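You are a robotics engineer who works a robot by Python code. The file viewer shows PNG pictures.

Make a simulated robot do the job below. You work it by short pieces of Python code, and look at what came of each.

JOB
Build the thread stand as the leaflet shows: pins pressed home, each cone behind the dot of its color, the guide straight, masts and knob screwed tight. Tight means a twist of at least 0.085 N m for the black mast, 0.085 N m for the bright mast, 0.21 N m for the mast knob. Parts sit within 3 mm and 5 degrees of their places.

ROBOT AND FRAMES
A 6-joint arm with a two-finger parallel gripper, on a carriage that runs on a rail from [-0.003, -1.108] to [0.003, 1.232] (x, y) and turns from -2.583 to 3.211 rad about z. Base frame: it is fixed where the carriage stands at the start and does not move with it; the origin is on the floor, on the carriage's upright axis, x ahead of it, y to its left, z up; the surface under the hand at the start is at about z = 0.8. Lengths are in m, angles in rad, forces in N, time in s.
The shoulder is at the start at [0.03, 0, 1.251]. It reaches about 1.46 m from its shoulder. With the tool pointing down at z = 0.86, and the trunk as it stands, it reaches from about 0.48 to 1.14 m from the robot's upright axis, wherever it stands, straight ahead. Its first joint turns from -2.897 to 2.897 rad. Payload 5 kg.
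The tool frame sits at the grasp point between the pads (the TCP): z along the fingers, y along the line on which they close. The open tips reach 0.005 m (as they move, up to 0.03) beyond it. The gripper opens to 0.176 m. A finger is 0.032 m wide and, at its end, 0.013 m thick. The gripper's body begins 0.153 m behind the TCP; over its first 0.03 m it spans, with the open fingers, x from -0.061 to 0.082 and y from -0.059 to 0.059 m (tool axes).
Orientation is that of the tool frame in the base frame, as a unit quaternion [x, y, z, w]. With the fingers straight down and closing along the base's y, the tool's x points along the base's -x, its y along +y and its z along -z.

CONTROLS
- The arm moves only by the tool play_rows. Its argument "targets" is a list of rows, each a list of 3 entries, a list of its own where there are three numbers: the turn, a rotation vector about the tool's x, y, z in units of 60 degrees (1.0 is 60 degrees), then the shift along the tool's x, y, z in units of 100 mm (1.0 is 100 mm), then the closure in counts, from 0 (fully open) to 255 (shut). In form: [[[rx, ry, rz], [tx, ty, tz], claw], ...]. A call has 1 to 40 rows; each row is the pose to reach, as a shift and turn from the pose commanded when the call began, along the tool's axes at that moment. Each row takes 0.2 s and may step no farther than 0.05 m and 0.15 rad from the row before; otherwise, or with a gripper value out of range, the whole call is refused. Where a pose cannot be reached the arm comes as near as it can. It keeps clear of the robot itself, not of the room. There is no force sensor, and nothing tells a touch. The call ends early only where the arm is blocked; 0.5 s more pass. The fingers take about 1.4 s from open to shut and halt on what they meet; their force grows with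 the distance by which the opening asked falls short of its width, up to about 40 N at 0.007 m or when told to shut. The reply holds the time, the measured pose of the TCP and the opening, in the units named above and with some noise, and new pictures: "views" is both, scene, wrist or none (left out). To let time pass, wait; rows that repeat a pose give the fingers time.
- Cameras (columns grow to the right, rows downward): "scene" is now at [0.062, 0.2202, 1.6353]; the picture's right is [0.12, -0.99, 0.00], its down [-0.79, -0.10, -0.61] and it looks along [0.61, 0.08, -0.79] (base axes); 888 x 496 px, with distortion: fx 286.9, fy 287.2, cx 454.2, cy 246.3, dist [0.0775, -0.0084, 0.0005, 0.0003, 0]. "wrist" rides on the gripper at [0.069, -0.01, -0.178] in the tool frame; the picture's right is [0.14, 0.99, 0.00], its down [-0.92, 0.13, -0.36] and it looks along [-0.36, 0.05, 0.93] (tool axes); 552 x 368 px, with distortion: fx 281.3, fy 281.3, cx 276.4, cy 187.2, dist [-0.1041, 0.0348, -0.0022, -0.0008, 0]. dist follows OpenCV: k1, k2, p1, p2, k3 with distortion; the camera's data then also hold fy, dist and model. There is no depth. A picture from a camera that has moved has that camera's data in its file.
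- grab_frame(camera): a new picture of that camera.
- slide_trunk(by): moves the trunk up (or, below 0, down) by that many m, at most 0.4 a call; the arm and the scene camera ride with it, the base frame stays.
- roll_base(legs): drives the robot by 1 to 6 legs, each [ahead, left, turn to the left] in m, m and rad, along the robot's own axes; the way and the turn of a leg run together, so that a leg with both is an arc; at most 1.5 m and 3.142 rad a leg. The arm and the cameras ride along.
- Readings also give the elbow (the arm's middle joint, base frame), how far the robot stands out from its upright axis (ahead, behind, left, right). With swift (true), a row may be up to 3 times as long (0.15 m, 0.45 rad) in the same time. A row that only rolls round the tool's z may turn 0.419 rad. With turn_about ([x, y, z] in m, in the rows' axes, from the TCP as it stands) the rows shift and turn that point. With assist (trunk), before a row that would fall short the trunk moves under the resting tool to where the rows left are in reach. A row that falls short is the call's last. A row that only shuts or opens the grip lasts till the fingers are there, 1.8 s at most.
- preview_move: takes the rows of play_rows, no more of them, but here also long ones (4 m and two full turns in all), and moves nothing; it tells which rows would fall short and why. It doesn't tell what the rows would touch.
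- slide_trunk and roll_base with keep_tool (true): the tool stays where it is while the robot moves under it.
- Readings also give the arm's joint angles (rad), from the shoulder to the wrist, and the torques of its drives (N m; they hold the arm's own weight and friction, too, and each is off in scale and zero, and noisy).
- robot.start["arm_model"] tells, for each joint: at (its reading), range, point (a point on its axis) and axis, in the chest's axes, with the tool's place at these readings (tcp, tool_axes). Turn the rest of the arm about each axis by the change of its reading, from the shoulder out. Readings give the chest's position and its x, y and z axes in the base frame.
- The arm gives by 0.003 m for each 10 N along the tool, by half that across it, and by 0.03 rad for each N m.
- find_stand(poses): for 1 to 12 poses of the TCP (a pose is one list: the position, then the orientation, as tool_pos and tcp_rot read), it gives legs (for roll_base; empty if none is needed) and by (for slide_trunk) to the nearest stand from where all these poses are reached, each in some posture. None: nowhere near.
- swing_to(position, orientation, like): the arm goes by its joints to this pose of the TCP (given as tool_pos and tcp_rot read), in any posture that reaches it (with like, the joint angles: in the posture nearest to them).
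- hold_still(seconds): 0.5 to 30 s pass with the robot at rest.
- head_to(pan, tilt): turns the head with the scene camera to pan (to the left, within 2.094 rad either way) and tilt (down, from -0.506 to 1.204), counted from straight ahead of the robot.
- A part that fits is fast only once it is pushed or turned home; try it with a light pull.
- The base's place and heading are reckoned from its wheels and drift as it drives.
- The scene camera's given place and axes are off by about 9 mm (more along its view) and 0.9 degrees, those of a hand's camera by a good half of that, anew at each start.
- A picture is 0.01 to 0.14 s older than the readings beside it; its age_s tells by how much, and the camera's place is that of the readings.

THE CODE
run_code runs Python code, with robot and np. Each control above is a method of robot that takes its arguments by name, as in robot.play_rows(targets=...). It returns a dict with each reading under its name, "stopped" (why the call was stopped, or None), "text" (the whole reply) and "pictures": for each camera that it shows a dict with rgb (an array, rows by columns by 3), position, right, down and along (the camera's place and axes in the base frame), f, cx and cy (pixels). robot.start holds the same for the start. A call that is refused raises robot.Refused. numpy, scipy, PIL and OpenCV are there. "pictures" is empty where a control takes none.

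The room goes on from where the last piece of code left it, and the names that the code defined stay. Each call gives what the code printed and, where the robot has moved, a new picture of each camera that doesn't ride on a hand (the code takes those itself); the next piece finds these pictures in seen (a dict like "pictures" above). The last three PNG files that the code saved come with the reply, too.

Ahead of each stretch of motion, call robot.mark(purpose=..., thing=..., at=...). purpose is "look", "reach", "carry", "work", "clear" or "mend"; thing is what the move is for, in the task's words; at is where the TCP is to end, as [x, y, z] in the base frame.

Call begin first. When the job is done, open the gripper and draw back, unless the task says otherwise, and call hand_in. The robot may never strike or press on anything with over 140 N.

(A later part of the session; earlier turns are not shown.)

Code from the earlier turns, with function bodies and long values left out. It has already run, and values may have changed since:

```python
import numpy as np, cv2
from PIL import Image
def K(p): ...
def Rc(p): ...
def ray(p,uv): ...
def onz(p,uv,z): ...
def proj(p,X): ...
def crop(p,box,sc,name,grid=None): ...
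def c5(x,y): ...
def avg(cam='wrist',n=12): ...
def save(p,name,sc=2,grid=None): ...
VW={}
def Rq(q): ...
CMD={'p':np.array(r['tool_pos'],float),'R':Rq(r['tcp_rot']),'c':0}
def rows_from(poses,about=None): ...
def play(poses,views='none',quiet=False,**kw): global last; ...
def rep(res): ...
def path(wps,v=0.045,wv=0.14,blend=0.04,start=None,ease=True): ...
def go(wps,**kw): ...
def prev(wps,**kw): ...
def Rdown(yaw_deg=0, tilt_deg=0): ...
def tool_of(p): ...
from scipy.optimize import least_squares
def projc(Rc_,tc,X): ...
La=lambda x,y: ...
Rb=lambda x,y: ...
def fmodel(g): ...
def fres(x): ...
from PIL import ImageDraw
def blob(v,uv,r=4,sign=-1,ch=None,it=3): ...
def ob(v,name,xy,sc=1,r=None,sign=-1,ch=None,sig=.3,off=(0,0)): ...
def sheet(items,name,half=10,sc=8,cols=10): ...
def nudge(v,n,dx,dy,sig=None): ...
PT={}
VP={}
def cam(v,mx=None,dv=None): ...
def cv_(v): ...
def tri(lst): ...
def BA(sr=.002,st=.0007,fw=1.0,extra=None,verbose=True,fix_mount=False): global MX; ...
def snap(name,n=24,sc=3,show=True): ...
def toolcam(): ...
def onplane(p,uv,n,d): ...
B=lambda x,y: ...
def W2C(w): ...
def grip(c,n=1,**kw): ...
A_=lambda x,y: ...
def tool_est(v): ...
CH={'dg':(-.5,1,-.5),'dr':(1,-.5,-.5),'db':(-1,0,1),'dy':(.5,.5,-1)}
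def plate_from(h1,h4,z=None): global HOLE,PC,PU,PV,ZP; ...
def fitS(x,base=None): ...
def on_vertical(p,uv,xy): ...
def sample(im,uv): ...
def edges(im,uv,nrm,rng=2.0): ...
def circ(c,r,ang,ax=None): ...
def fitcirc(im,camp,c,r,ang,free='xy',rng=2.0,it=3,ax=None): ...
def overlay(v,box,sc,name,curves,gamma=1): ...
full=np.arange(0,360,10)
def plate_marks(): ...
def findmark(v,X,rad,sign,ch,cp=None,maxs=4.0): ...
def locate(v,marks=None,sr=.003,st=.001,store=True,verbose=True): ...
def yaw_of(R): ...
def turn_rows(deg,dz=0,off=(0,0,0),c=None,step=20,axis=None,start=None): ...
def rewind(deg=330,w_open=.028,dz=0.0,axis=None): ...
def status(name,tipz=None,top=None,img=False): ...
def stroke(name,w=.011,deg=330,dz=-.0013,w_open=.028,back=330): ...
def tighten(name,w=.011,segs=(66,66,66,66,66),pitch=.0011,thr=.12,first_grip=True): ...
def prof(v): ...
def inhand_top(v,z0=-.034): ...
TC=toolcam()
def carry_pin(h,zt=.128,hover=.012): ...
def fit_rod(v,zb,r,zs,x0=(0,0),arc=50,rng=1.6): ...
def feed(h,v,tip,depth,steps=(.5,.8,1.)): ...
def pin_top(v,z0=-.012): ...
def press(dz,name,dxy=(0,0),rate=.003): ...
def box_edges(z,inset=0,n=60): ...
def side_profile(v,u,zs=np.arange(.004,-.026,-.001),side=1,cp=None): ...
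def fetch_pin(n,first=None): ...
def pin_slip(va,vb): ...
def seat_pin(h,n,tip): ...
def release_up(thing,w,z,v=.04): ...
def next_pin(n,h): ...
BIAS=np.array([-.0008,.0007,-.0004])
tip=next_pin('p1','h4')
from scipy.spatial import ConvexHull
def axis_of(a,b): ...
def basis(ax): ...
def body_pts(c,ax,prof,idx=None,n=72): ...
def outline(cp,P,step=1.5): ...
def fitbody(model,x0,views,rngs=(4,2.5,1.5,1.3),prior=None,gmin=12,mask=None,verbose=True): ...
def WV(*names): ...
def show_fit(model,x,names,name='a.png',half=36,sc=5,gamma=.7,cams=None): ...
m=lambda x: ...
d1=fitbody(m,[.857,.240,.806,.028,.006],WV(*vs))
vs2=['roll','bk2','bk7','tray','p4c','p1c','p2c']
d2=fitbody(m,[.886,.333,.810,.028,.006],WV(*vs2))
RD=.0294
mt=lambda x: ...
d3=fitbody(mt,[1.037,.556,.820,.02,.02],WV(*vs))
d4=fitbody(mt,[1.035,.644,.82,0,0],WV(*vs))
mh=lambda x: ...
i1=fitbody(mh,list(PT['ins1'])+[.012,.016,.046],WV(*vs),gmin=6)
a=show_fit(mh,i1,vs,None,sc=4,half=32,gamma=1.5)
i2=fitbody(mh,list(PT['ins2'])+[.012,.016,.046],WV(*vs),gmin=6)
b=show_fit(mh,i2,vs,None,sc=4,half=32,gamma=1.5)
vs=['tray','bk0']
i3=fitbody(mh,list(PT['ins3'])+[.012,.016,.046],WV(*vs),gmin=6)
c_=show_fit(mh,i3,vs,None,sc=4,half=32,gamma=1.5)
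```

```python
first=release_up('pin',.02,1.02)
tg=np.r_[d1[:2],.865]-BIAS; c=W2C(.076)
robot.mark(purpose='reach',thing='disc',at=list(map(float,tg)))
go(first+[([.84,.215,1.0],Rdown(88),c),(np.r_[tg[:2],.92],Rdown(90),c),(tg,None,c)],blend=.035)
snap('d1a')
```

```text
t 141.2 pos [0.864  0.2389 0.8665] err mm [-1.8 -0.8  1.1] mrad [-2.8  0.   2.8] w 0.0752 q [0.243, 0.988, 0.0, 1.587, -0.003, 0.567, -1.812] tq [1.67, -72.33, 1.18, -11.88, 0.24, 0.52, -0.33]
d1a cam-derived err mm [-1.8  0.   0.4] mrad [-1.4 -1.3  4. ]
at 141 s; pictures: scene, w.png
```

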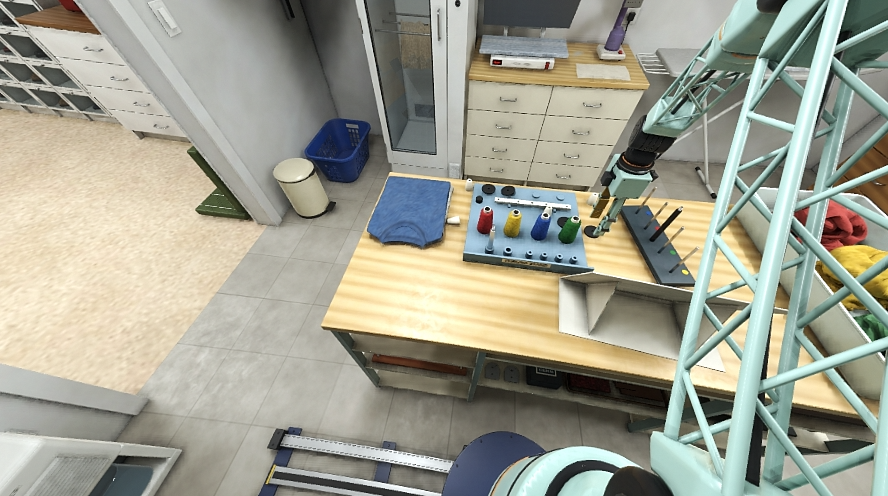

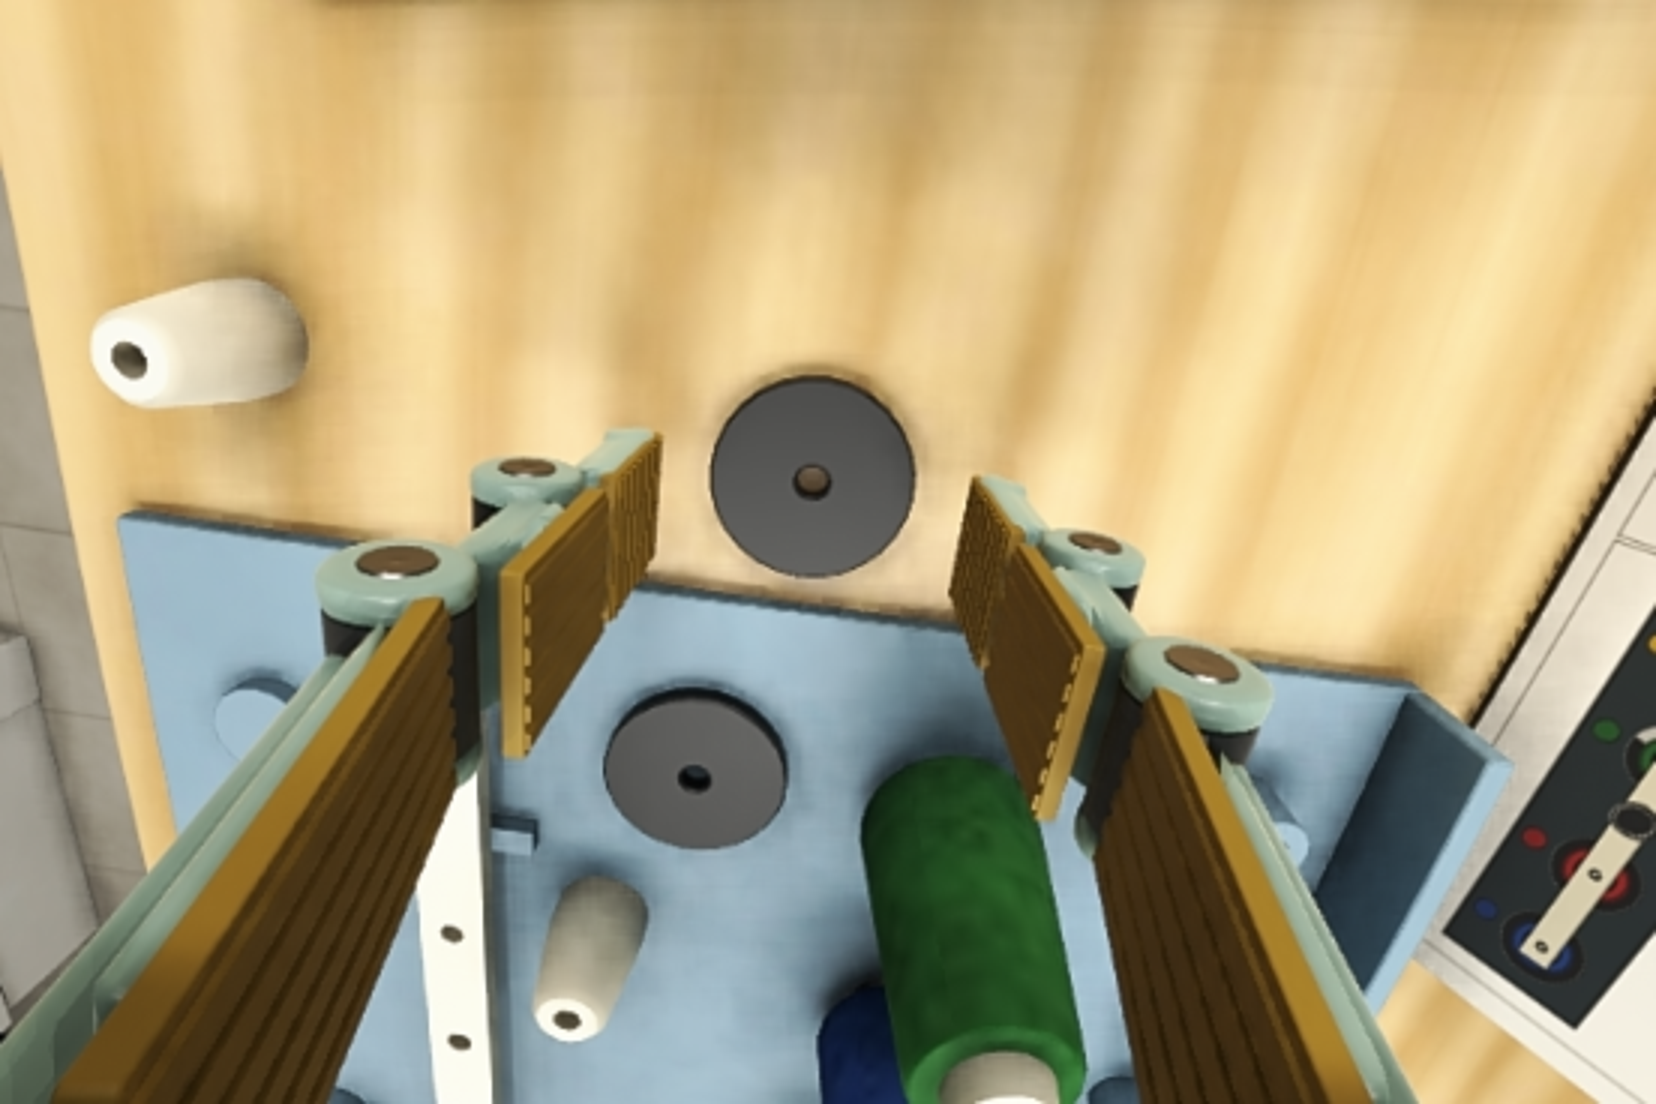

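```python
def marks_tray():
    M={}
    for n in('g1','g2','g3','g4','g5'): M[n]=(PT[n],.0038,-1,None)
    for n in TRAYM: M[n]=(PT[n],TRAYM[n],-1,None)
    M['Lr']=(PT['Lr'],.003,1,(1,-1,0))
    return M
TRAYM={'ins1':.0042,'ins2':.0042,'ins3':.0042,'green':.009,'blue':.009,'yellow':.009}
t,R=locate('d1a',marks_tray(),store=False)
mdT=lambda x:body_pts(x[:3],np.array([0,0,1.]),[(x[3],0),(x[3],.006)])
zt=t[2]-.8058
x=fitbody(lambda x:mdT([x[0],x[1],zt,x[2]]),[0,0,RD],[(VW['d1a']['rgb'],TC)],rngs=(3,1.5,1.3)); print(zt, R.inv().apply(d1[:3]-t))
crop(VW['d1a'],(190,115,350,215),9,'a.png',10)
for a,hx in[((663,433),1),((657,552),-1),((973,477),1),((948,597),-1)]: print(onplane(TC,np.array(a)/3-.5,[1,0,0],.0152*hx))
```

```text
d1a ['g2', 'g3', 'ins1', 'ins2', 'Lr'] res 0.23 tool [0.8647 0.2397 0.8651] vs cmd mm [-1.07 -0.02 -0.29] mrad [-0.2 -1.7  2.4]
fit [-0.0007 -0.0002  0.0294] med res 0.09 n 89
0.0593119292914831 [-0.0007 -0.0002  0.0593]
[ 0.0152 -0.0384  0.0295]
[-0.0152 -0.0375  0.0276]
[0.0152 0.0381 0.0276]
[-0.0152  0.037   0.0227]
at 141 s; pictures: a.png
```

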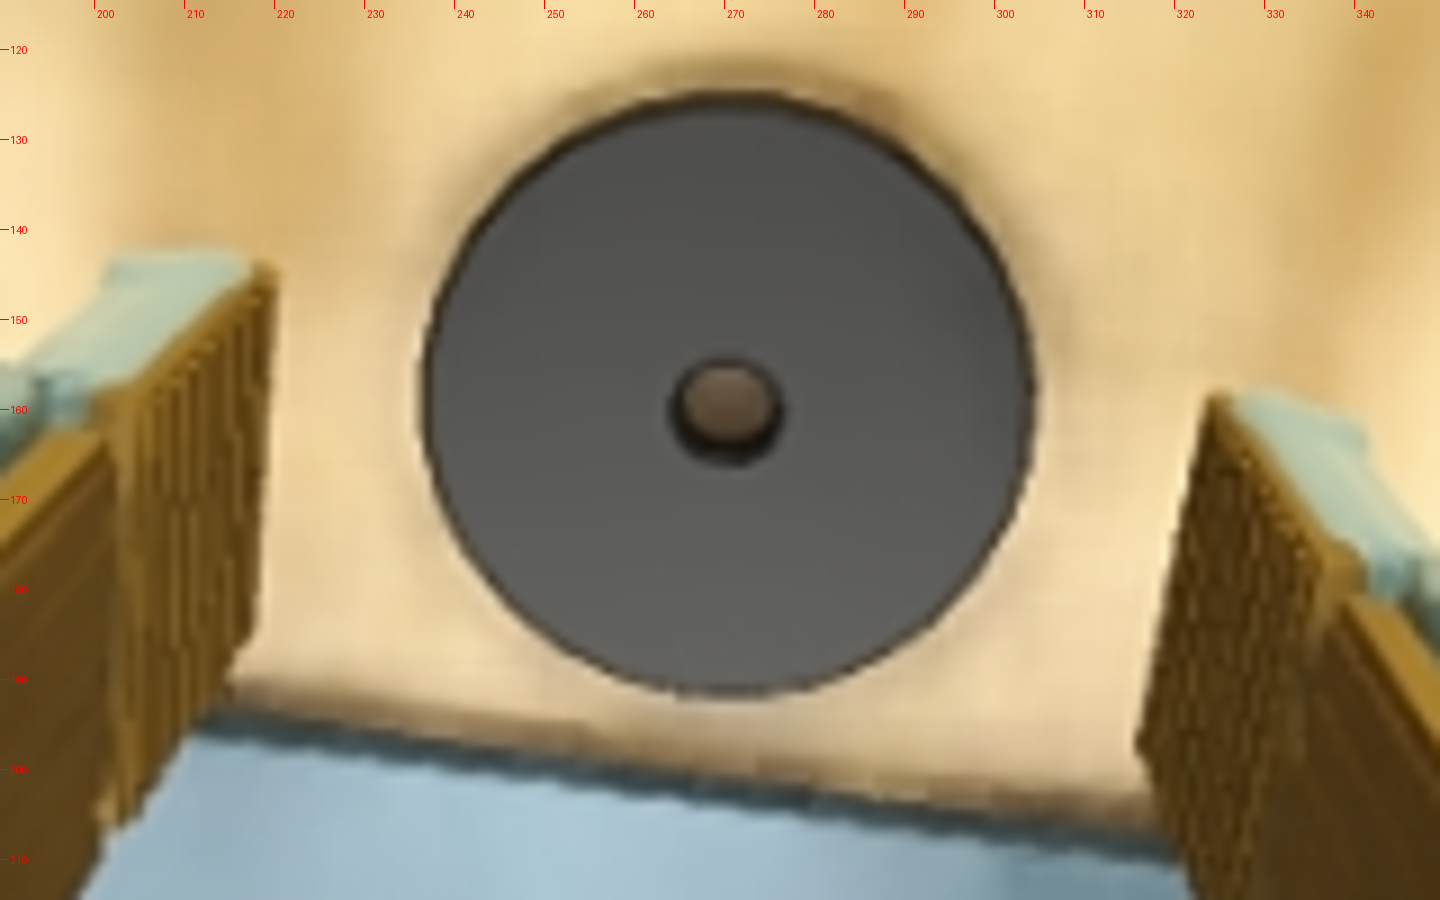

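```python
g=CMD['p']+(np.r_[d1[:2],.8283]-t)
robot.mark(purpose='reach',thing='disc',at=list(map(float,g)))
ps=path([(g,None,W2C(.070))],v=.016); play(ps+[(g,CMD['R'],W2C(.053))])
snap('d1b',show=False); t,R=locate('d1b',marks_tray(),store=False)
def disc_inhand(v,z0,free_tilt=False):
    im=VW[v]['rgb']
    mask=lambda vi,uv:(np.abs(uv[:,0]-269)<30)
    x=fitbody(lambda x:mdT([x[0],x[1],z0,RD]),[0,0],[(im,TC)],rngs=(4,2,1.3),mask=mask,verbose=False)
    h,r_,e=fitcirc(im,TC,[x[0],x[1],z0],.0055,full,'xyr')
    print('rim centre',np.round(x*1e3,2),'hole',np.round(h*1e3,2),round(r_*1e3,2),round(e,2))
    overlay(v,(215,120,325,220),8,'a.png',[outline(TC,mdT([x[0],x[1],z0,RD]))[3],proj(TC,circ(h,r_,full))],.7)
    return np.array([x[0],x[1],z0]),h
zd=t[2]-.8058; print(zd); disc_inhand('d1b',zd)
```

```text
t 143.5 pos [0.8656 0.2392 0.8307] err mm [-0.4 -1.2  2.1] mrad [0.  2.8 2.8] w 0.0575 q [0.244, 1.033, 0.0, 1.574, -0.002, 0.534, -1.813] tq [1.07, -71.83, 0.96, -10.07, 0.16, 0.49, -0.35]
d1b cam-derived err mm [-0.9 -0.6  0.5] mrad [0.2 0.9 4.1]
no marks
0.023325668576090974
rim centre [-0.86 -0.11] hole [-1.4  -0.14 23.33] 5.3 0.35
at 144 s; pictures: scene, a.png
```

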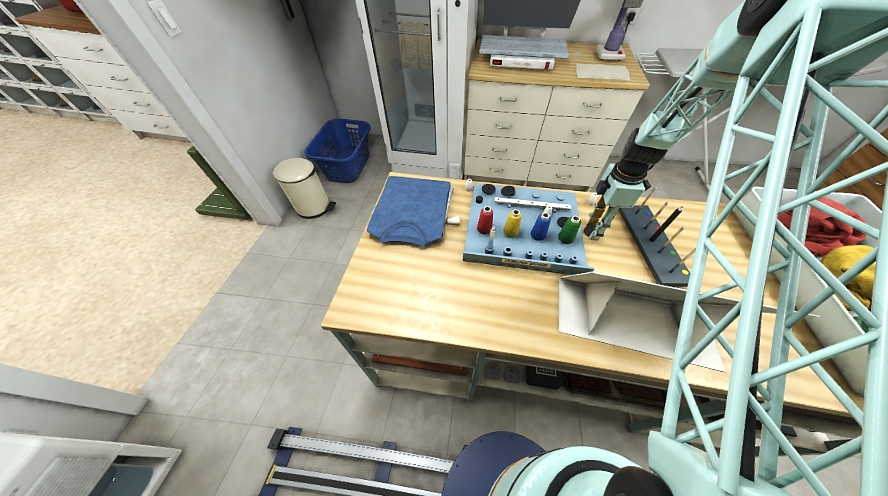

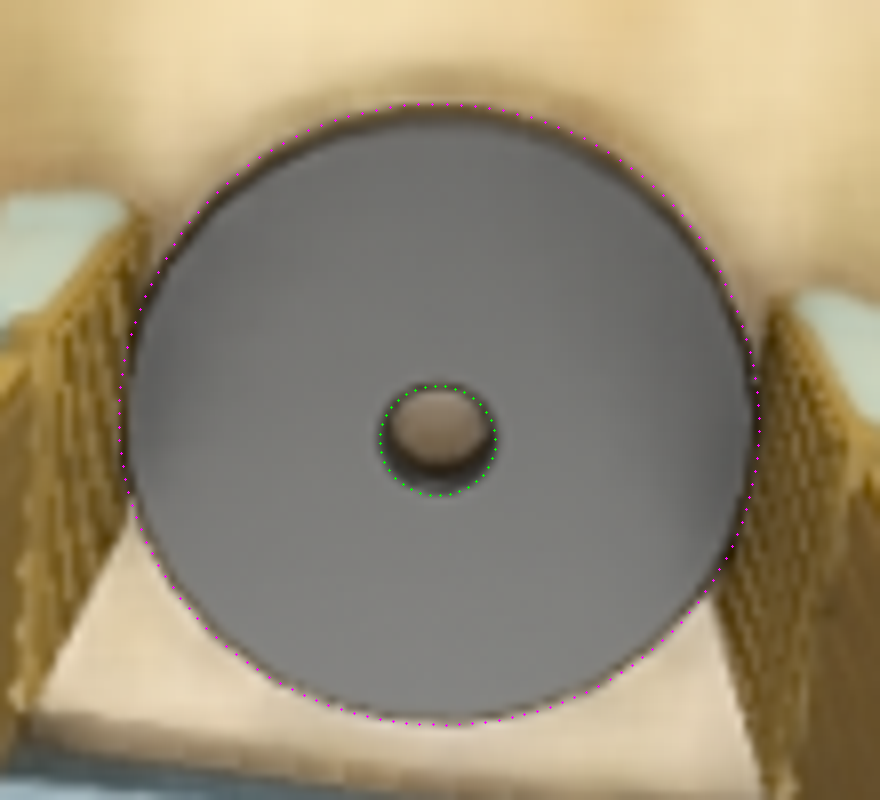

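```python
A=[];B_=[]
for v in VP:
    if 'res' in VW[v] and v[:2] in('bk','p1','p2','p3','p4') and v not in('bk7','bk9'):
        t,R=tool_est(v); t1,R1=tool_of(VW[v]); r_=VW[v]['res']
        A.append(np.r_[(R*R1.inv()).as_rotvec(),t-t1]); B_.append(np.r_[(R*Rq(r_['tcp_rot']).inv()).as_rotvec(),t-r_['tool_pos']])
A=np.array(A)*1e3;B_=np.array(B_)*1e3; print(len(A),A.mean(0),A.std(0),B_.mean(0),B_.std(0),((A+B_)/2).std(0),sep='\n')
MA,MB=A.mean(0)*1e-3,B_.mean(0)*1e-3
def prior_dv(v):
    t1,R1=tool_of(VW[v]); r_=VW[v]['res']
    b=np.r_[(Rq(r_['tcp_rot'])*R1.inv()).as_rotvec(),np.array(r_['tool_pos'])-t1]+MB
    return (MA+b)/2
def locate(v,marks=None,sr=.0013,st=.0006,store=False,verbose=True,extra=None):
    marks=marks if marks is not None else plate_marks(); d0=prior_dv(v); VP[v]=d0.copy(); mx=0; F={}
    for it in range(2):
        cp=cv_(v); F={n:findmark(v,*marks[n],cp=cp,maxs=4 if it==0 else 1.5) for n in marks}; F={n:u for n,u in F.items() if u is not None}
        X=[marks[n][0] for n in F]; U=list(F.values()); S=[.15 if n[0] in 'hd' else .3 for n in F]
        for x_,u_,s_ in (extra or []): X.append(x_);U.append(u_);S.append(s_)
        if not X: break
        X=np.array(X);U=np.array(U);S=np.array(S)[:,None]
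        s_=least_squares(lambda dv:np.r_[((projc(*cam(v,dv=dv),X)-U)/S).ravel(),(dv-d0)[:3]/sr,(dv-d0)[3:]/st],d0,x_scale=1e-3,loss='soft_l1',f_scale=2)
        VP[v]=s_.x; mx=np.abs(s_.fun[:-6].reshape(-1,2)*S).max()
    t,R=tool_est(v); c=VW[v]['cmd']
    if verbose: print(v,list(F),'res',round(mx,2),'tool',t,'vs cmd mm',np.round((t-c['p'])*1e3,2),'mrad',np.round((R*c['R'].inv()).as_rotvec()*1e3,1),'vs prior',np.round((VP[v]-d0)*1e3,1))
    return t,R
def plate_marks():
    return {n:(PC+u*PU-.046*PV+[0,0,.0003],.008,1,CH[n]) for n,u in(('db',.135),('dr',.055),('dg',-.055),('dy',-.135))}
t,R=locate('d1b',marks_tray()); zd=t[2]-.8058; print(zd)
YAW=float(np.degrees(np.arctan2(PU[1],PU[0]))); PTOP={h:HOLE[h]+[0,0,.1297] for h in HOLE}
for v,l in(('p1c',[('h1',(98,658)),('h2',(197,588))]),('p2c',[('h1',(196,597))])):
    for h,a in l: print(v,h,proj(cv_(v),PTOP[h]),np.array(a)/2-.5)
g=CMD['p'].copy(); tg=PTOP['h1']+[0,0,zd+.006+.012]-BIAS
robot.mark(purpose='carry',thing='disc',at=list(map(float,tg)))
go([(g+[0,0,.06],None,None),([.90,.20,1.0],Rdown(55),None),(tg+[0,0,.012],Rdown(YAW),None),(tg,None,None)],blend=.05)
snap('d1c'); t,R=locate('d1c'); c,h=disc_inhand('d1c',zd)
```

```text
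46
[ 0.2936 -0.3479 -0.2593 -0.0823  0.0449 -0.7174]
[0.4371 0.6739 1.3467 0.8588 0.7569 0.7719]
[ 1.0319 -0.3161 -0.5511  0.3545  0.2727 -1.1166]
[1.5653 1.8841 1.4569 0.6249 0.666  0.6155]
[0.8677 1.0656 1.243  0.6119 0.5355 0.5728]
d1b [] res 0 tool [0.8655 0.2397 0.829 ] vs cmd mm [-0.51 -0.75  0.41] mrad [0.8 1.5 3. ] vs prior [0. 0. 0. 0. 0. 0.]
0.023195867072655973
p1c h1 [ 48.0715 329.6735] [ 48.5 328.5]
p1c h2 [ 98.4654 294.8846] [ 98.  293.5]
p2c h1 [ 96.9592 298.6575] [ 97.5 298. ]
t 146.6 pos [0.9717 0.0668 0.9901] err mm [-0.4 -2.6 -0.9] mrad [ 2.1 -1.8  3. ] w 0.0575 q [0.384, 1.059, 0.0, 1.059, 0.002, 1.025, -0.538] tq [1.87, -80.44, 1.21, -17.13, 0.13, 0.77, -0.27]
d1c cam-derived err mm [ 0.8 -0.9 -0.6] mrad [ 0.8 -2.6  1.7]
d1c ['db', 'dr'] res 0.07 tool [0.9718 0.0692 0.9892] vs cmd mm [-0.33 -0.16 -1.83] mrad [ 2.9 -2.1  1.8] vs prior [ 0.8  0.5 -0.1 -0.7  1.4 -0.1]
rim centre [-1.25 -0.35] hole [-0.03 -0.32 23.2 ] 3.76 0.35
at 147 s; pictures: scene, w.png, a.png
```

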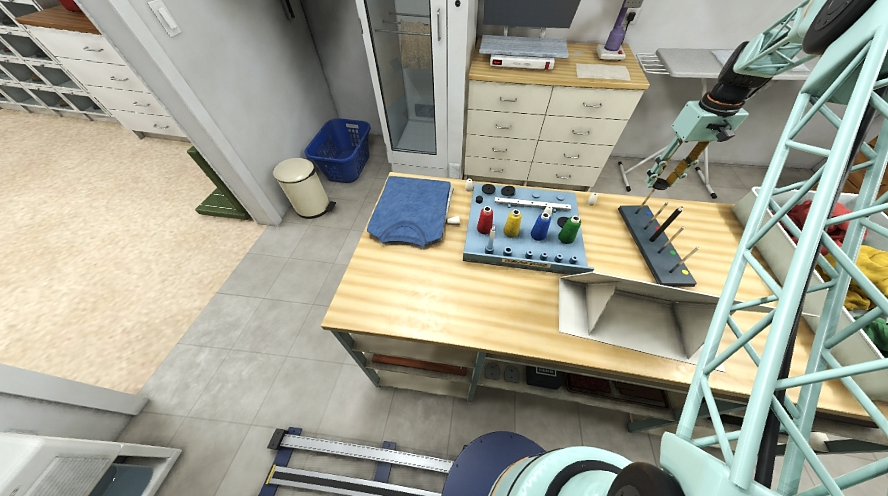

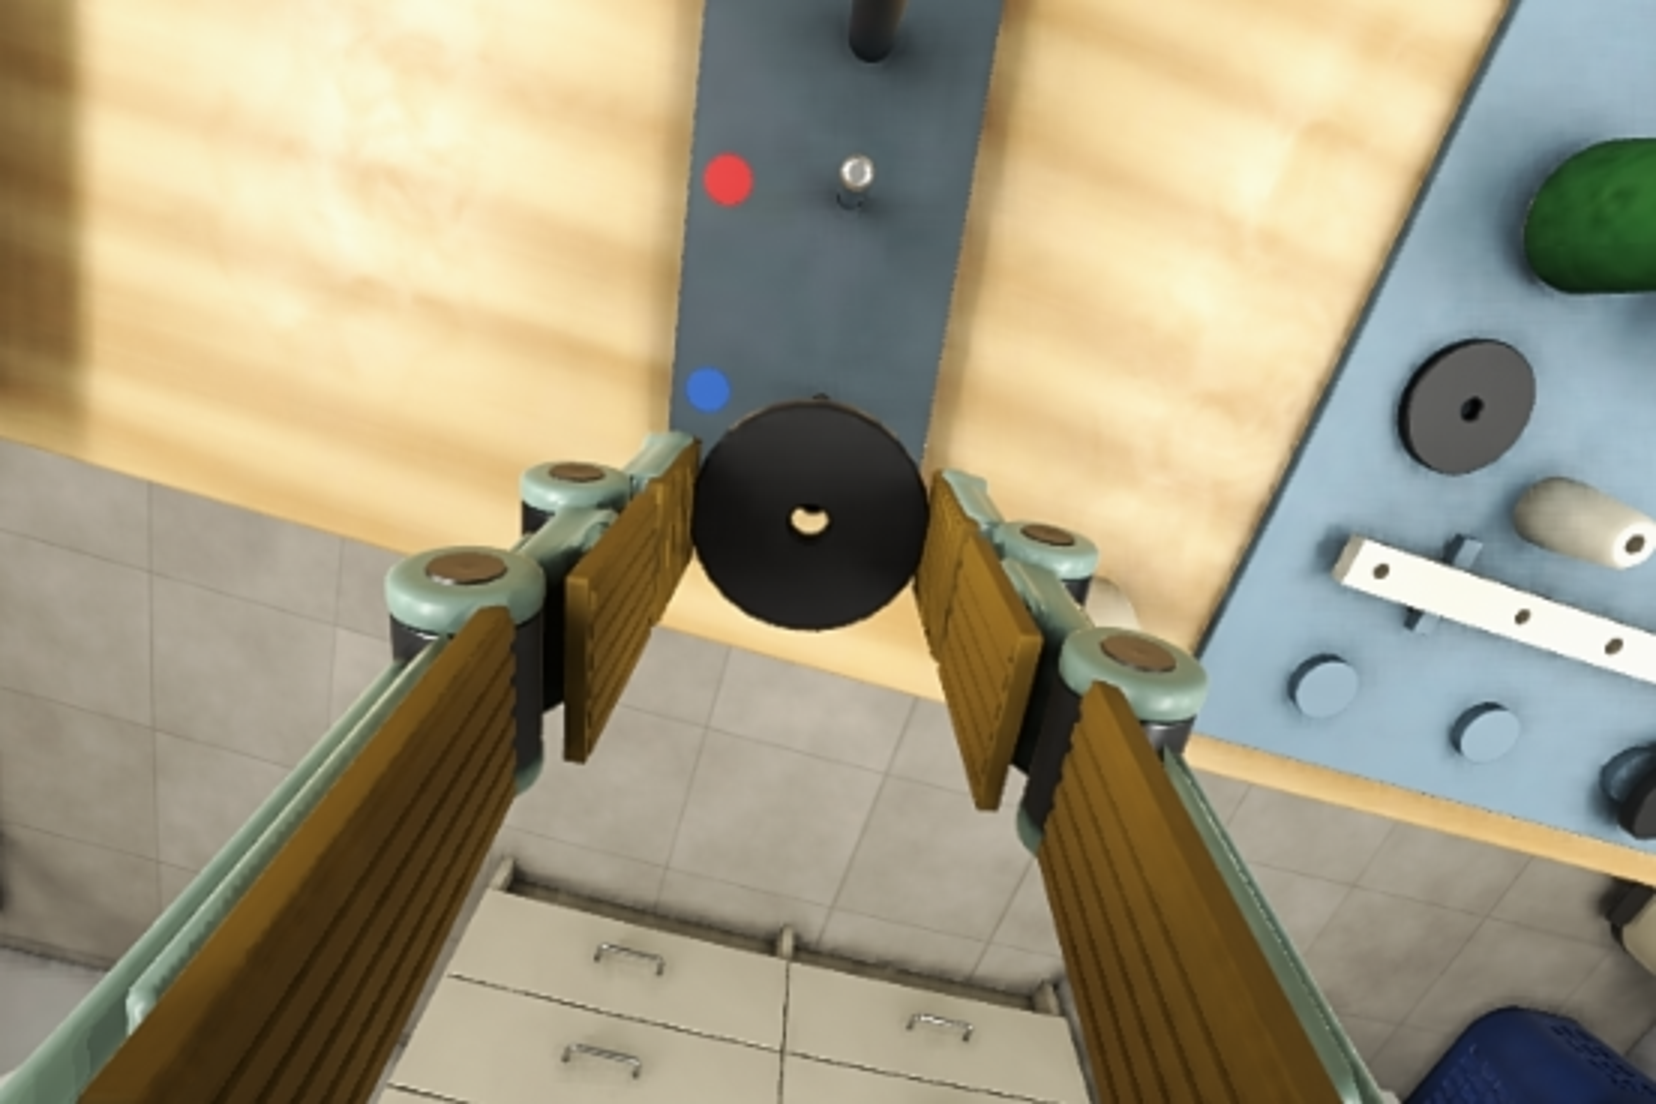

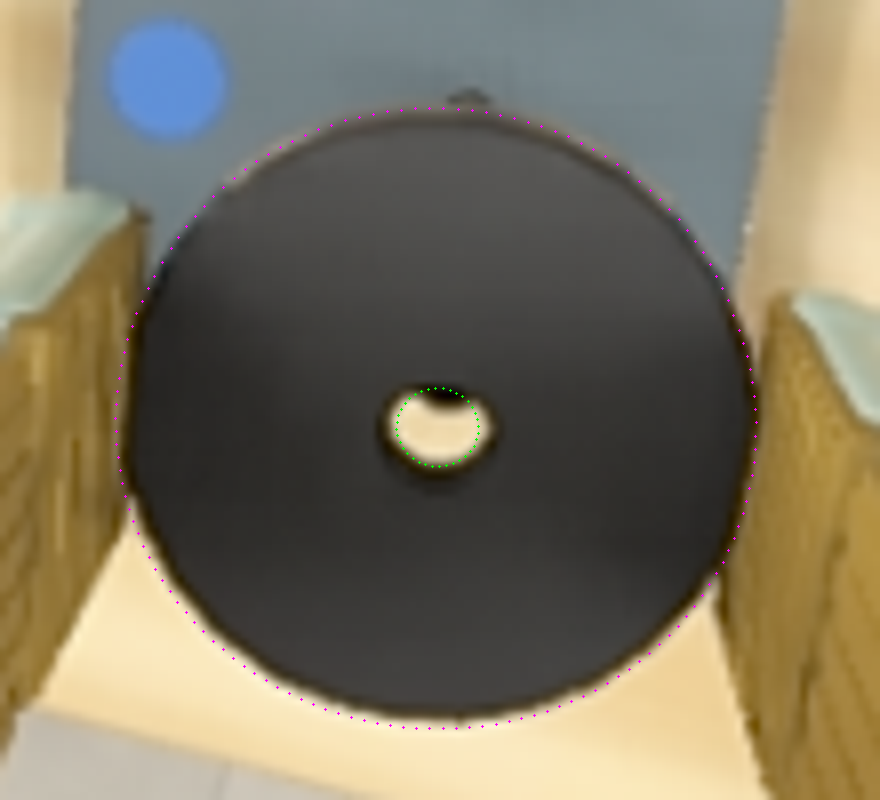

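```python
C=cv_('d1c'); print(proj(C,PTOP['h2']),np.array([856,172])/3-.5)
hc=np.array([-.0009,-.0002,zd+.006]); w_=t+R.apply(hc); print('err',(PTOP['h1']-w_)*1e3)
ps=feed(PTOP['h1'],'d1c',hc,.010,(.2,.4,.6,.8,1.))
robot.mark(purpose='carry',thing='disc',at=list(map(float,ps[-1][0])))
play(ps); snap('d1d',n=12,show=False); t,R=locate('d1d'); print((PTOP['h1']-t-R.apply(hc))*1e3)
overlay('d1d',(215,120,325,220),8,'a.png',[outline(TC,mdT([hc[0],hc[1],zd,RD]))[3],proj(cv_('d1d'),circ(PTOP['h1'],.004,full))],.7)
```

```text
[286.5771  57.3216] [284.8333  56.8333]
err [ -1.4557   0.8361 -10.5718]
t 147.9 pos [0.9719 0.0693 0.9708] err mm [ 1.3 -0.9  0.3] mrad [ 2.1 -1.8  5. ] w 0.0575 q [0.384, 1.073, 0.0, 1.072, 0.002, 0.997, -0.539] tq [1.72, -82.97, 1.17, -16.54, 0.14, 0.28, -0.34]
d1d cam-derived err mm [-0.1  0.8 -0.9] mrad [ 1.  -1.4  3.3]
d1d ['db', 'dr'] res 0.05 tool [0.9704 0.0701 0.9694] vs cmd mm [-0.19 -0.14 -1.1 ] mrad [ 2.  -1.4  3.6] vs prior [-0.2  0.5 -0.2 -0.9 -0.3  0.1]
[-0.1181  0.0007  9.2749]
at 148 s; pictures: scene, a.png
```

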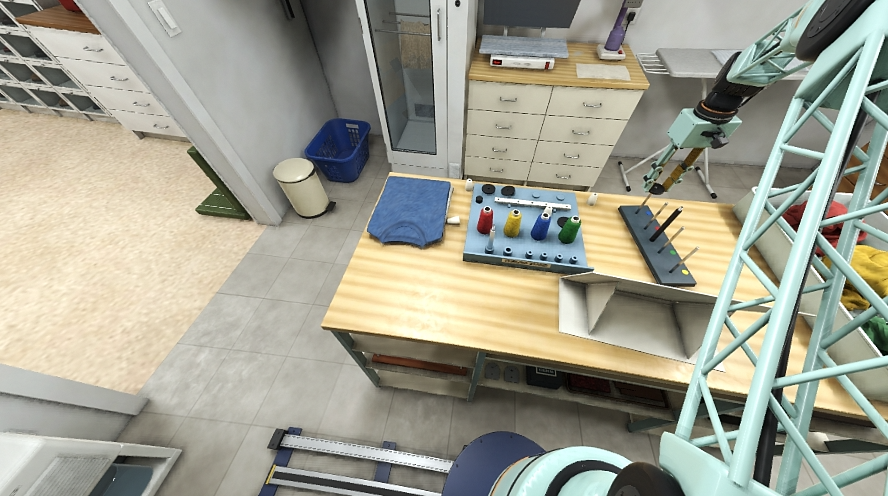

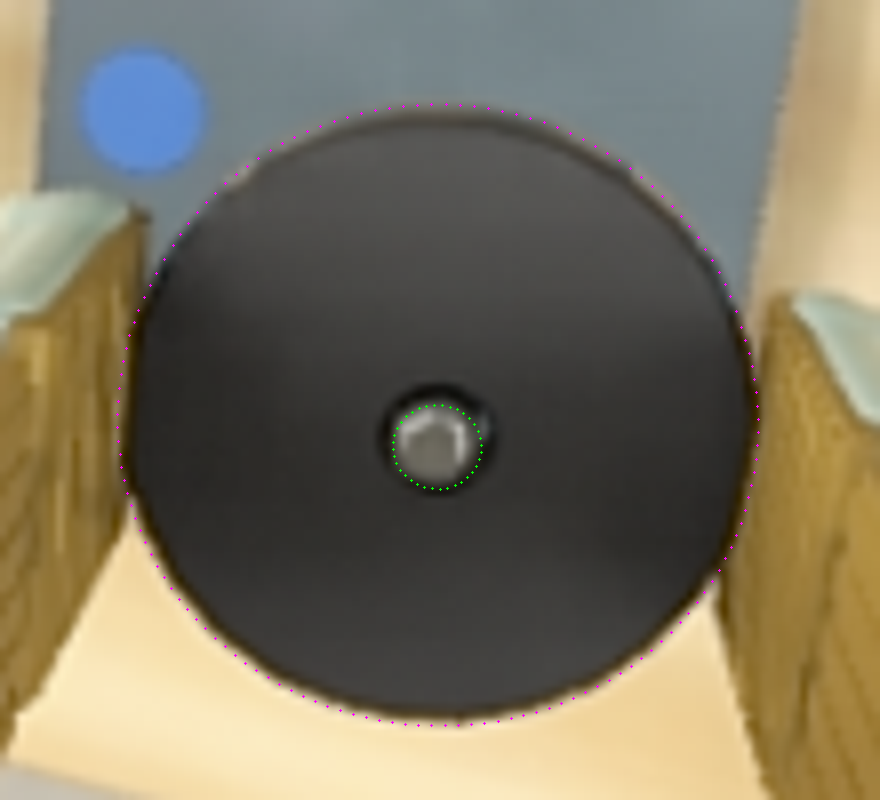

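```python
PTOP['h2']=onz(C,np.array([856,172])/3-.5,PTOP['h2'][2]); print((PTOP['h2']-HOLE['h2'])*1e3)
def slide_down(h,v,hc,zrest,thing,gap=.0005,vel=.035):
    t,R=tool_est(v); w_=t+R.apply(hc); e=np.r_[HOLE[h][:2],zrest+gap]-w_; tg=CMD['p']+e
    robot.mark(purpose='carry',thing=thing,at=list(map(float,tg)))
    ps=path([(tg+[0,0,.004],None,None)],v=vel)+[(tg,CMD['R'],CMD['c'])]
    return play(ps)
slide_down('h1','d1d',hc,ZP,'disc')
snap('d1e',n=12,show=False); t,R=locate('d1e'); print((HOLE['h1']-t-R.apply(hc))*1e3); save(VW['d1e'],'a.png',2)
```

```text
[  0.0516  -1.2577 129.7   ]
t 149.5 pos [0.9709 0.0708 0.851 ] err mm [0.4 0.6 0.5] mrad [ 0.2 -2.   5. ] w 0.0575 q [0.384, 1.192, 0.0, 1.072, 0.002, 0.878, -0.539] tq [1.17, -82.03, 1.5, -15.06, 0.1, 0.36, -0.37]
d1e cam-derived err mm [-0.3 -0.8  1.3] mrad [-0.8 -1.4  2.5]
d1e ['dr'] res 0.02 tool [0.9702 0.0703 0.8505] vs cmd mm [-0.31  0.05 -0.01] mrad [ 0.4 -2.   3.2] vs prior [-0.   0.1 -0.1 -0.5  0.   0. ]
[ 0.1046 -0.1446 -1.5966]
at 150 s; pictures: scene, a.png
```

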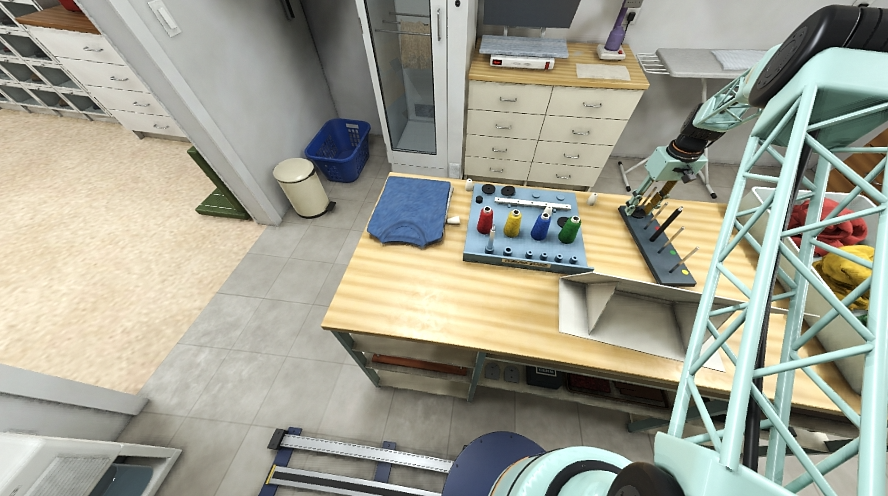

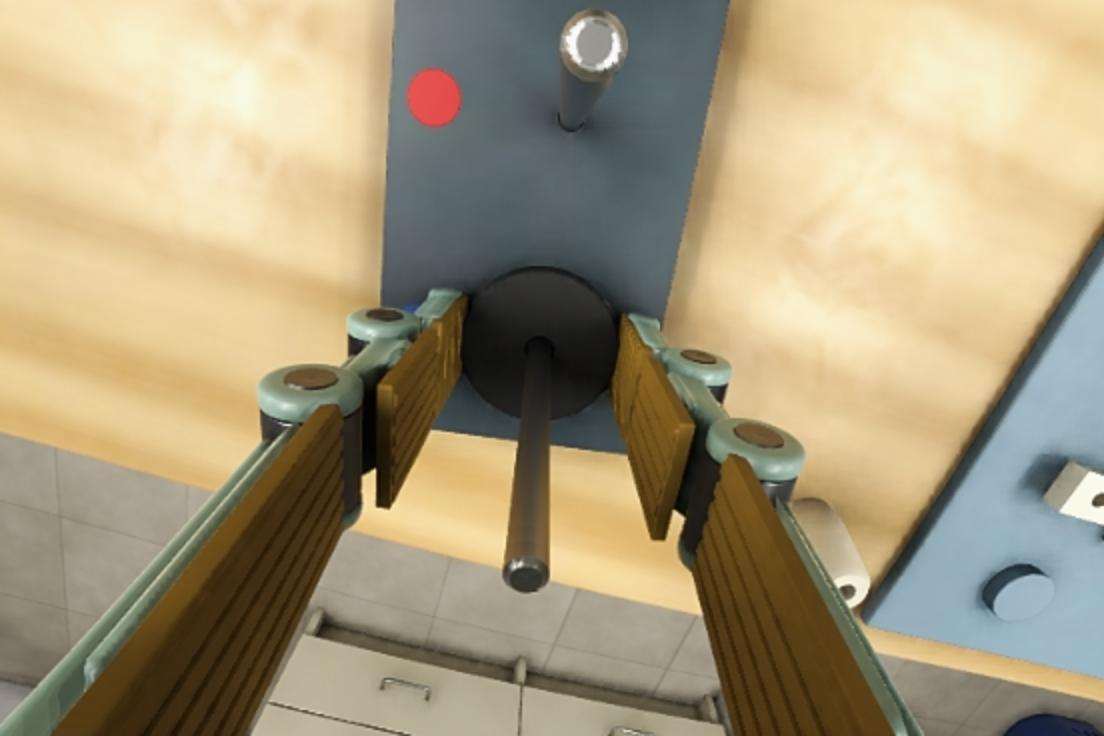

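```python
C=cv_('d1e'); print((onz(C,(594/2-.5,44/2-.5),PTOP['h2'][2])-HOLE['h2'])*1e3,(onz(C,(526/2-.5,575/2-.5),PTOP['h1'][2])-HOLE['h1'])*1e3)
first=release_up('disc',.070,1.02); c=W2C(.072)
tg=np.r_[d2[:2],.872]-BIAS
robot.mark(purpose='reach',thing='disc',at=list(map(float,tg)))
go(first+[([.895,.32,.99],Rdown(20),c),(np.r_[tg[:2],.93],None,c),(tg,None,c)],blend=.035)
snap('d2a'); t,R=locate('d2a',marks_tray())
def disc_world(v,d,ax=np.array([0,0,1.])):
    x=fitbody(lambda x:body_pts(np.r_[x,d[2]],ax,[(RD,0),(RD,-.006)]),d[:2],WV(v),rngs=(2.5,1.5,1.3)); return np.r_[x,d[2]]
dd=disc_world('d2a',d2)
```

```text
[  0.3157  -0.6816 129.7   ] [ -2.2882   0.5488 129.7   ]
t 153.6 pos [0.8902 0.3377 0.8725] err mm [ 0.2 -0.7  0.1] mrad [-3.9 -0.7  4.9] w 0.072 q [0.126, 0.988, 0.0, 1.566, -0.005, 0.588, -0.471] tq [2.21, -73.14, 1.76, -10.49, 0.39, 0.16, -0.28]
d2a cam-derived err mm [-0.2 -0.8 -0.1] mrad [-2.5 -2.4  5. ]
d2a ['g1', 'g2', 'g3', 'ins1'] res 0.22 tool [0.8899 0.3375 0.8711] vs cmd mm [-0.1  -0.88 -1.27] mrad [-2.4 -1.7  3.5] vs prior [ 0.2  0.2 -1.  -0.2 -0.3 -0.3]
fit [0.8894 0.339 ] med res 0.08 n 95
at 154 s; pictures: scene, w.png
```

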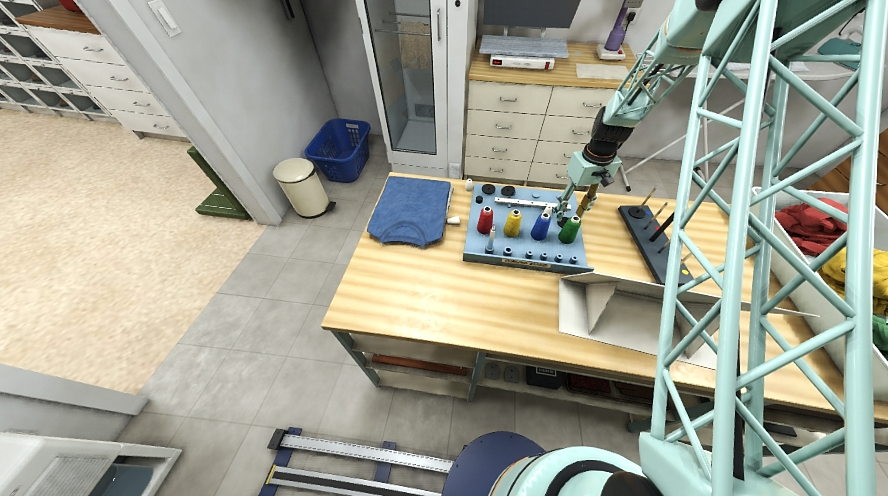

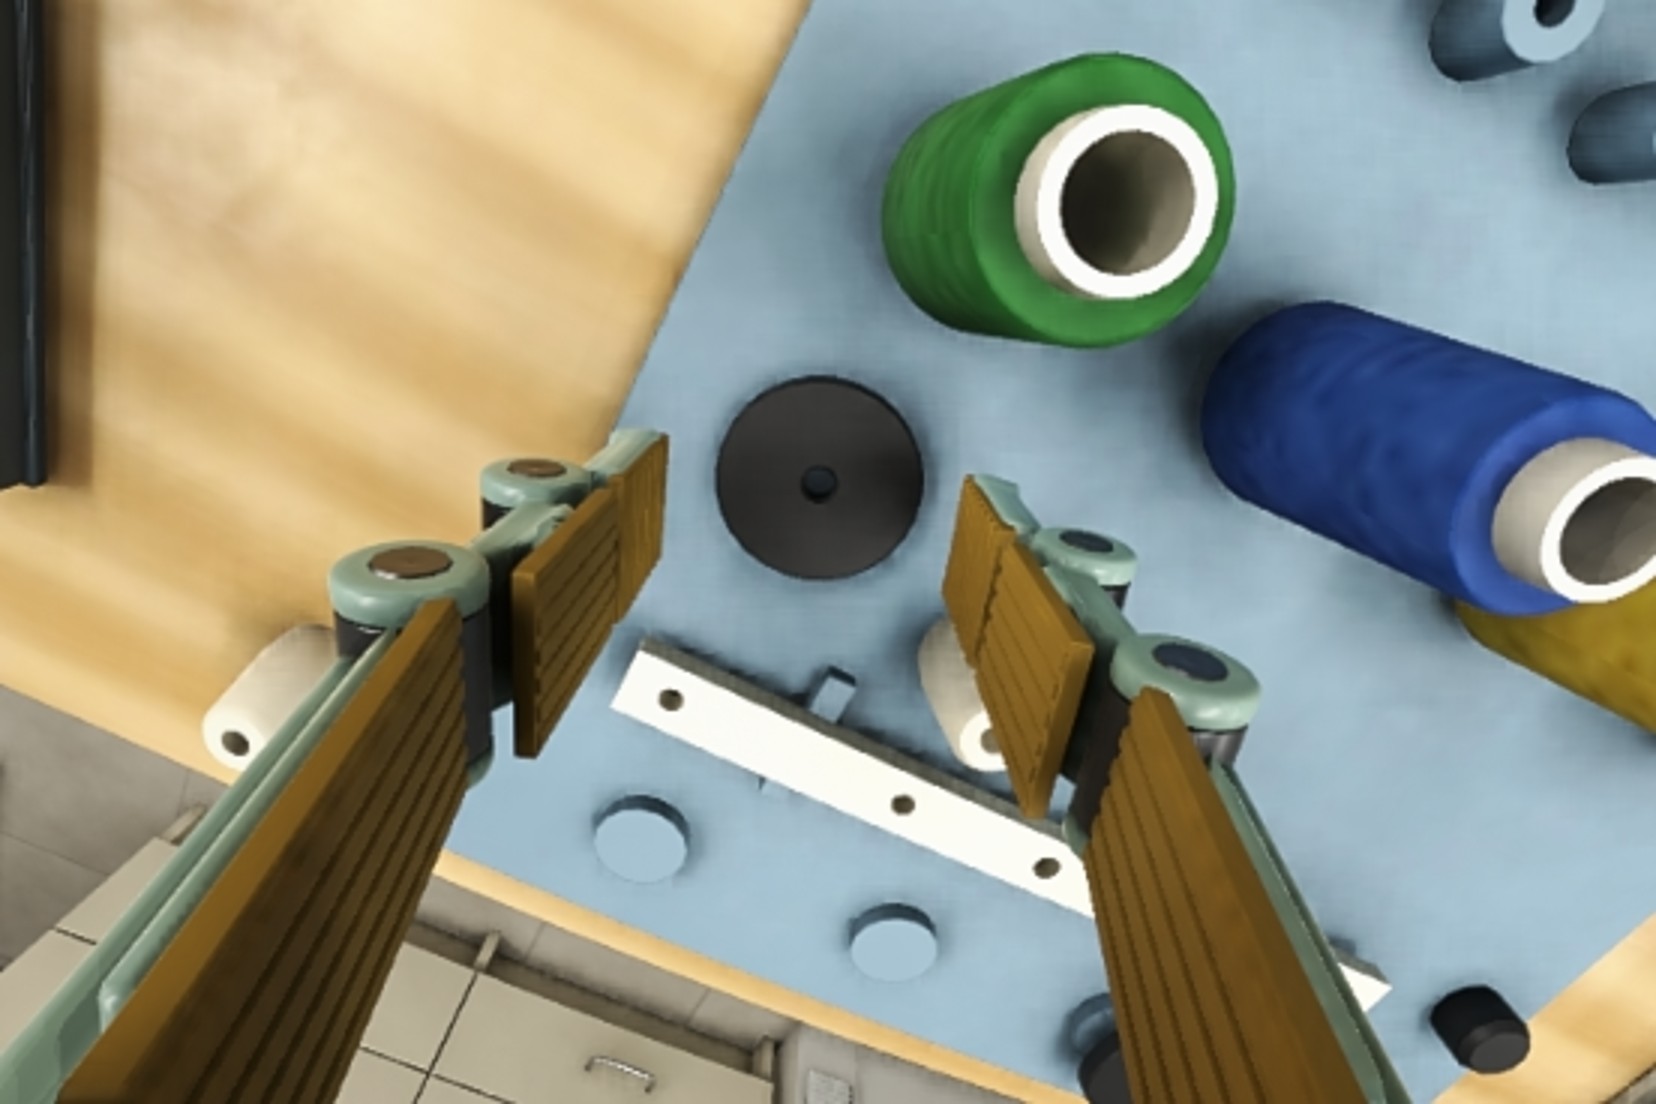

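```python
PTOP['h2']=HOLE['h2']+[.0002,-.0009,.1297]
def grip_disc(n,dd,t):
    e=t-CMD['p']; e[2]=(e[2]-.0004)/2
    g=np.r_[dd[:2],dd[2]+.0222]-e
    robot.mark(purpose='reach',thing='disc',at=list(map(float,g)))
    ps=path([(g,None,W2C(.069))],v=.016); play(ps+[(g,CMD['R'],W2C(.053))])
    snap(n+'b',show=False); t,R=locate(n+'b',marks_tray()); zd=t[2]-dd[2]; print('zd',zd); c,h=disc_inhand(n+'b',zd); return c
def carry_over(h,zb,thing,via,yaw,hover=.012,lift=.06):
    g=CMD['p'].copy(); tg=PTOP[h]+[0,0,zb+hover]-BIAS
    robot.mark(purpose='carry',thing=thing,at=list(map(float,tg)))
    go([(g+[0,0,lift],None,None)]+via+[(tg+[0,0,.015],Rdown(yaw),None),(tg,None,None)],blend=.05)
cb=grip_disc('d2',dd,t); assert .055<last['gripper_width']<.06
carry_over('h2',cb[2]+.006,'disc',[([.90,.25,.99],Rdown(15),None)],YAW)
snap('d2c',sc=2); t,R=locate('d2c'); c,h=disc_inhand('d2c',cb[2])
print('err',(PTOP['h2']-t-R.apply(cb+[0,0,.006]))*1e3)
```

```text
t 155.7 pos [0.8892 0.339  0.8386] err mm [-0.3 -0.8  0.6] mrad [-0.3  2.   2.6] w 0.0558 q [0.126, 1.028, 0.0, 1.56, -0.002, 0.555, -0.473] tq [1.47, -72.44, 0.59, -9.23, 0.35, 0.71, -0.32]
d2b cam-derived err mm [-1.3 -1.4  0.5] mrad [-2.3  1.6  3.9]
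d2b ['g1', 'g2', 'g5', 'ins1'] res 0.15 tool [0.8888 0.3393 0.8378] vs cmd mm [-0.67 -0.49 -0.13] mrad [-0.8  1.4  2.6] vs prior [-0.1 -0.1 -0.2  0.   0.4  0.2]
zd 0.02290294944412119
rim centre [-0.49 -0.14] hole [-0.53 -0.2  22.9 ] 5.45 0.1
t 158.2 pos [0.8935 0.0555 0.9911] err mm [ 0.3 -0.6  0.4] mrad [-0.2  2.   1. ] w 0.0558 q [0.428, 0.953, 0.0, 1.314, -0.002, 0.876, -0.578] tq [2.75, -74.31, 0.85, -14.66, 0.42, 0.58, -0.4]
d2c cam-derived err mm [0.2 0.7 0.1] mrad [-0.8 -0.7 -2. ]
d2c ['dr', 'dg'] res 0.06 tool [0.8928 0.0563 0.9902] vs cmd mm [-0.48  0.16 -0.55] mrad [ 0.1  1.  -1. ] vs prior [-0.1  0.6 -0.1 -0.9 -0.   0.1]
rim centre [-0.71 -0.05] hole [-1.45 -0.41 22.9 ] 4.75 0.33
err [ -0.7959   0.5946 -11.845 ]
at 158 s; pictures: scene, w.png, a.png
```

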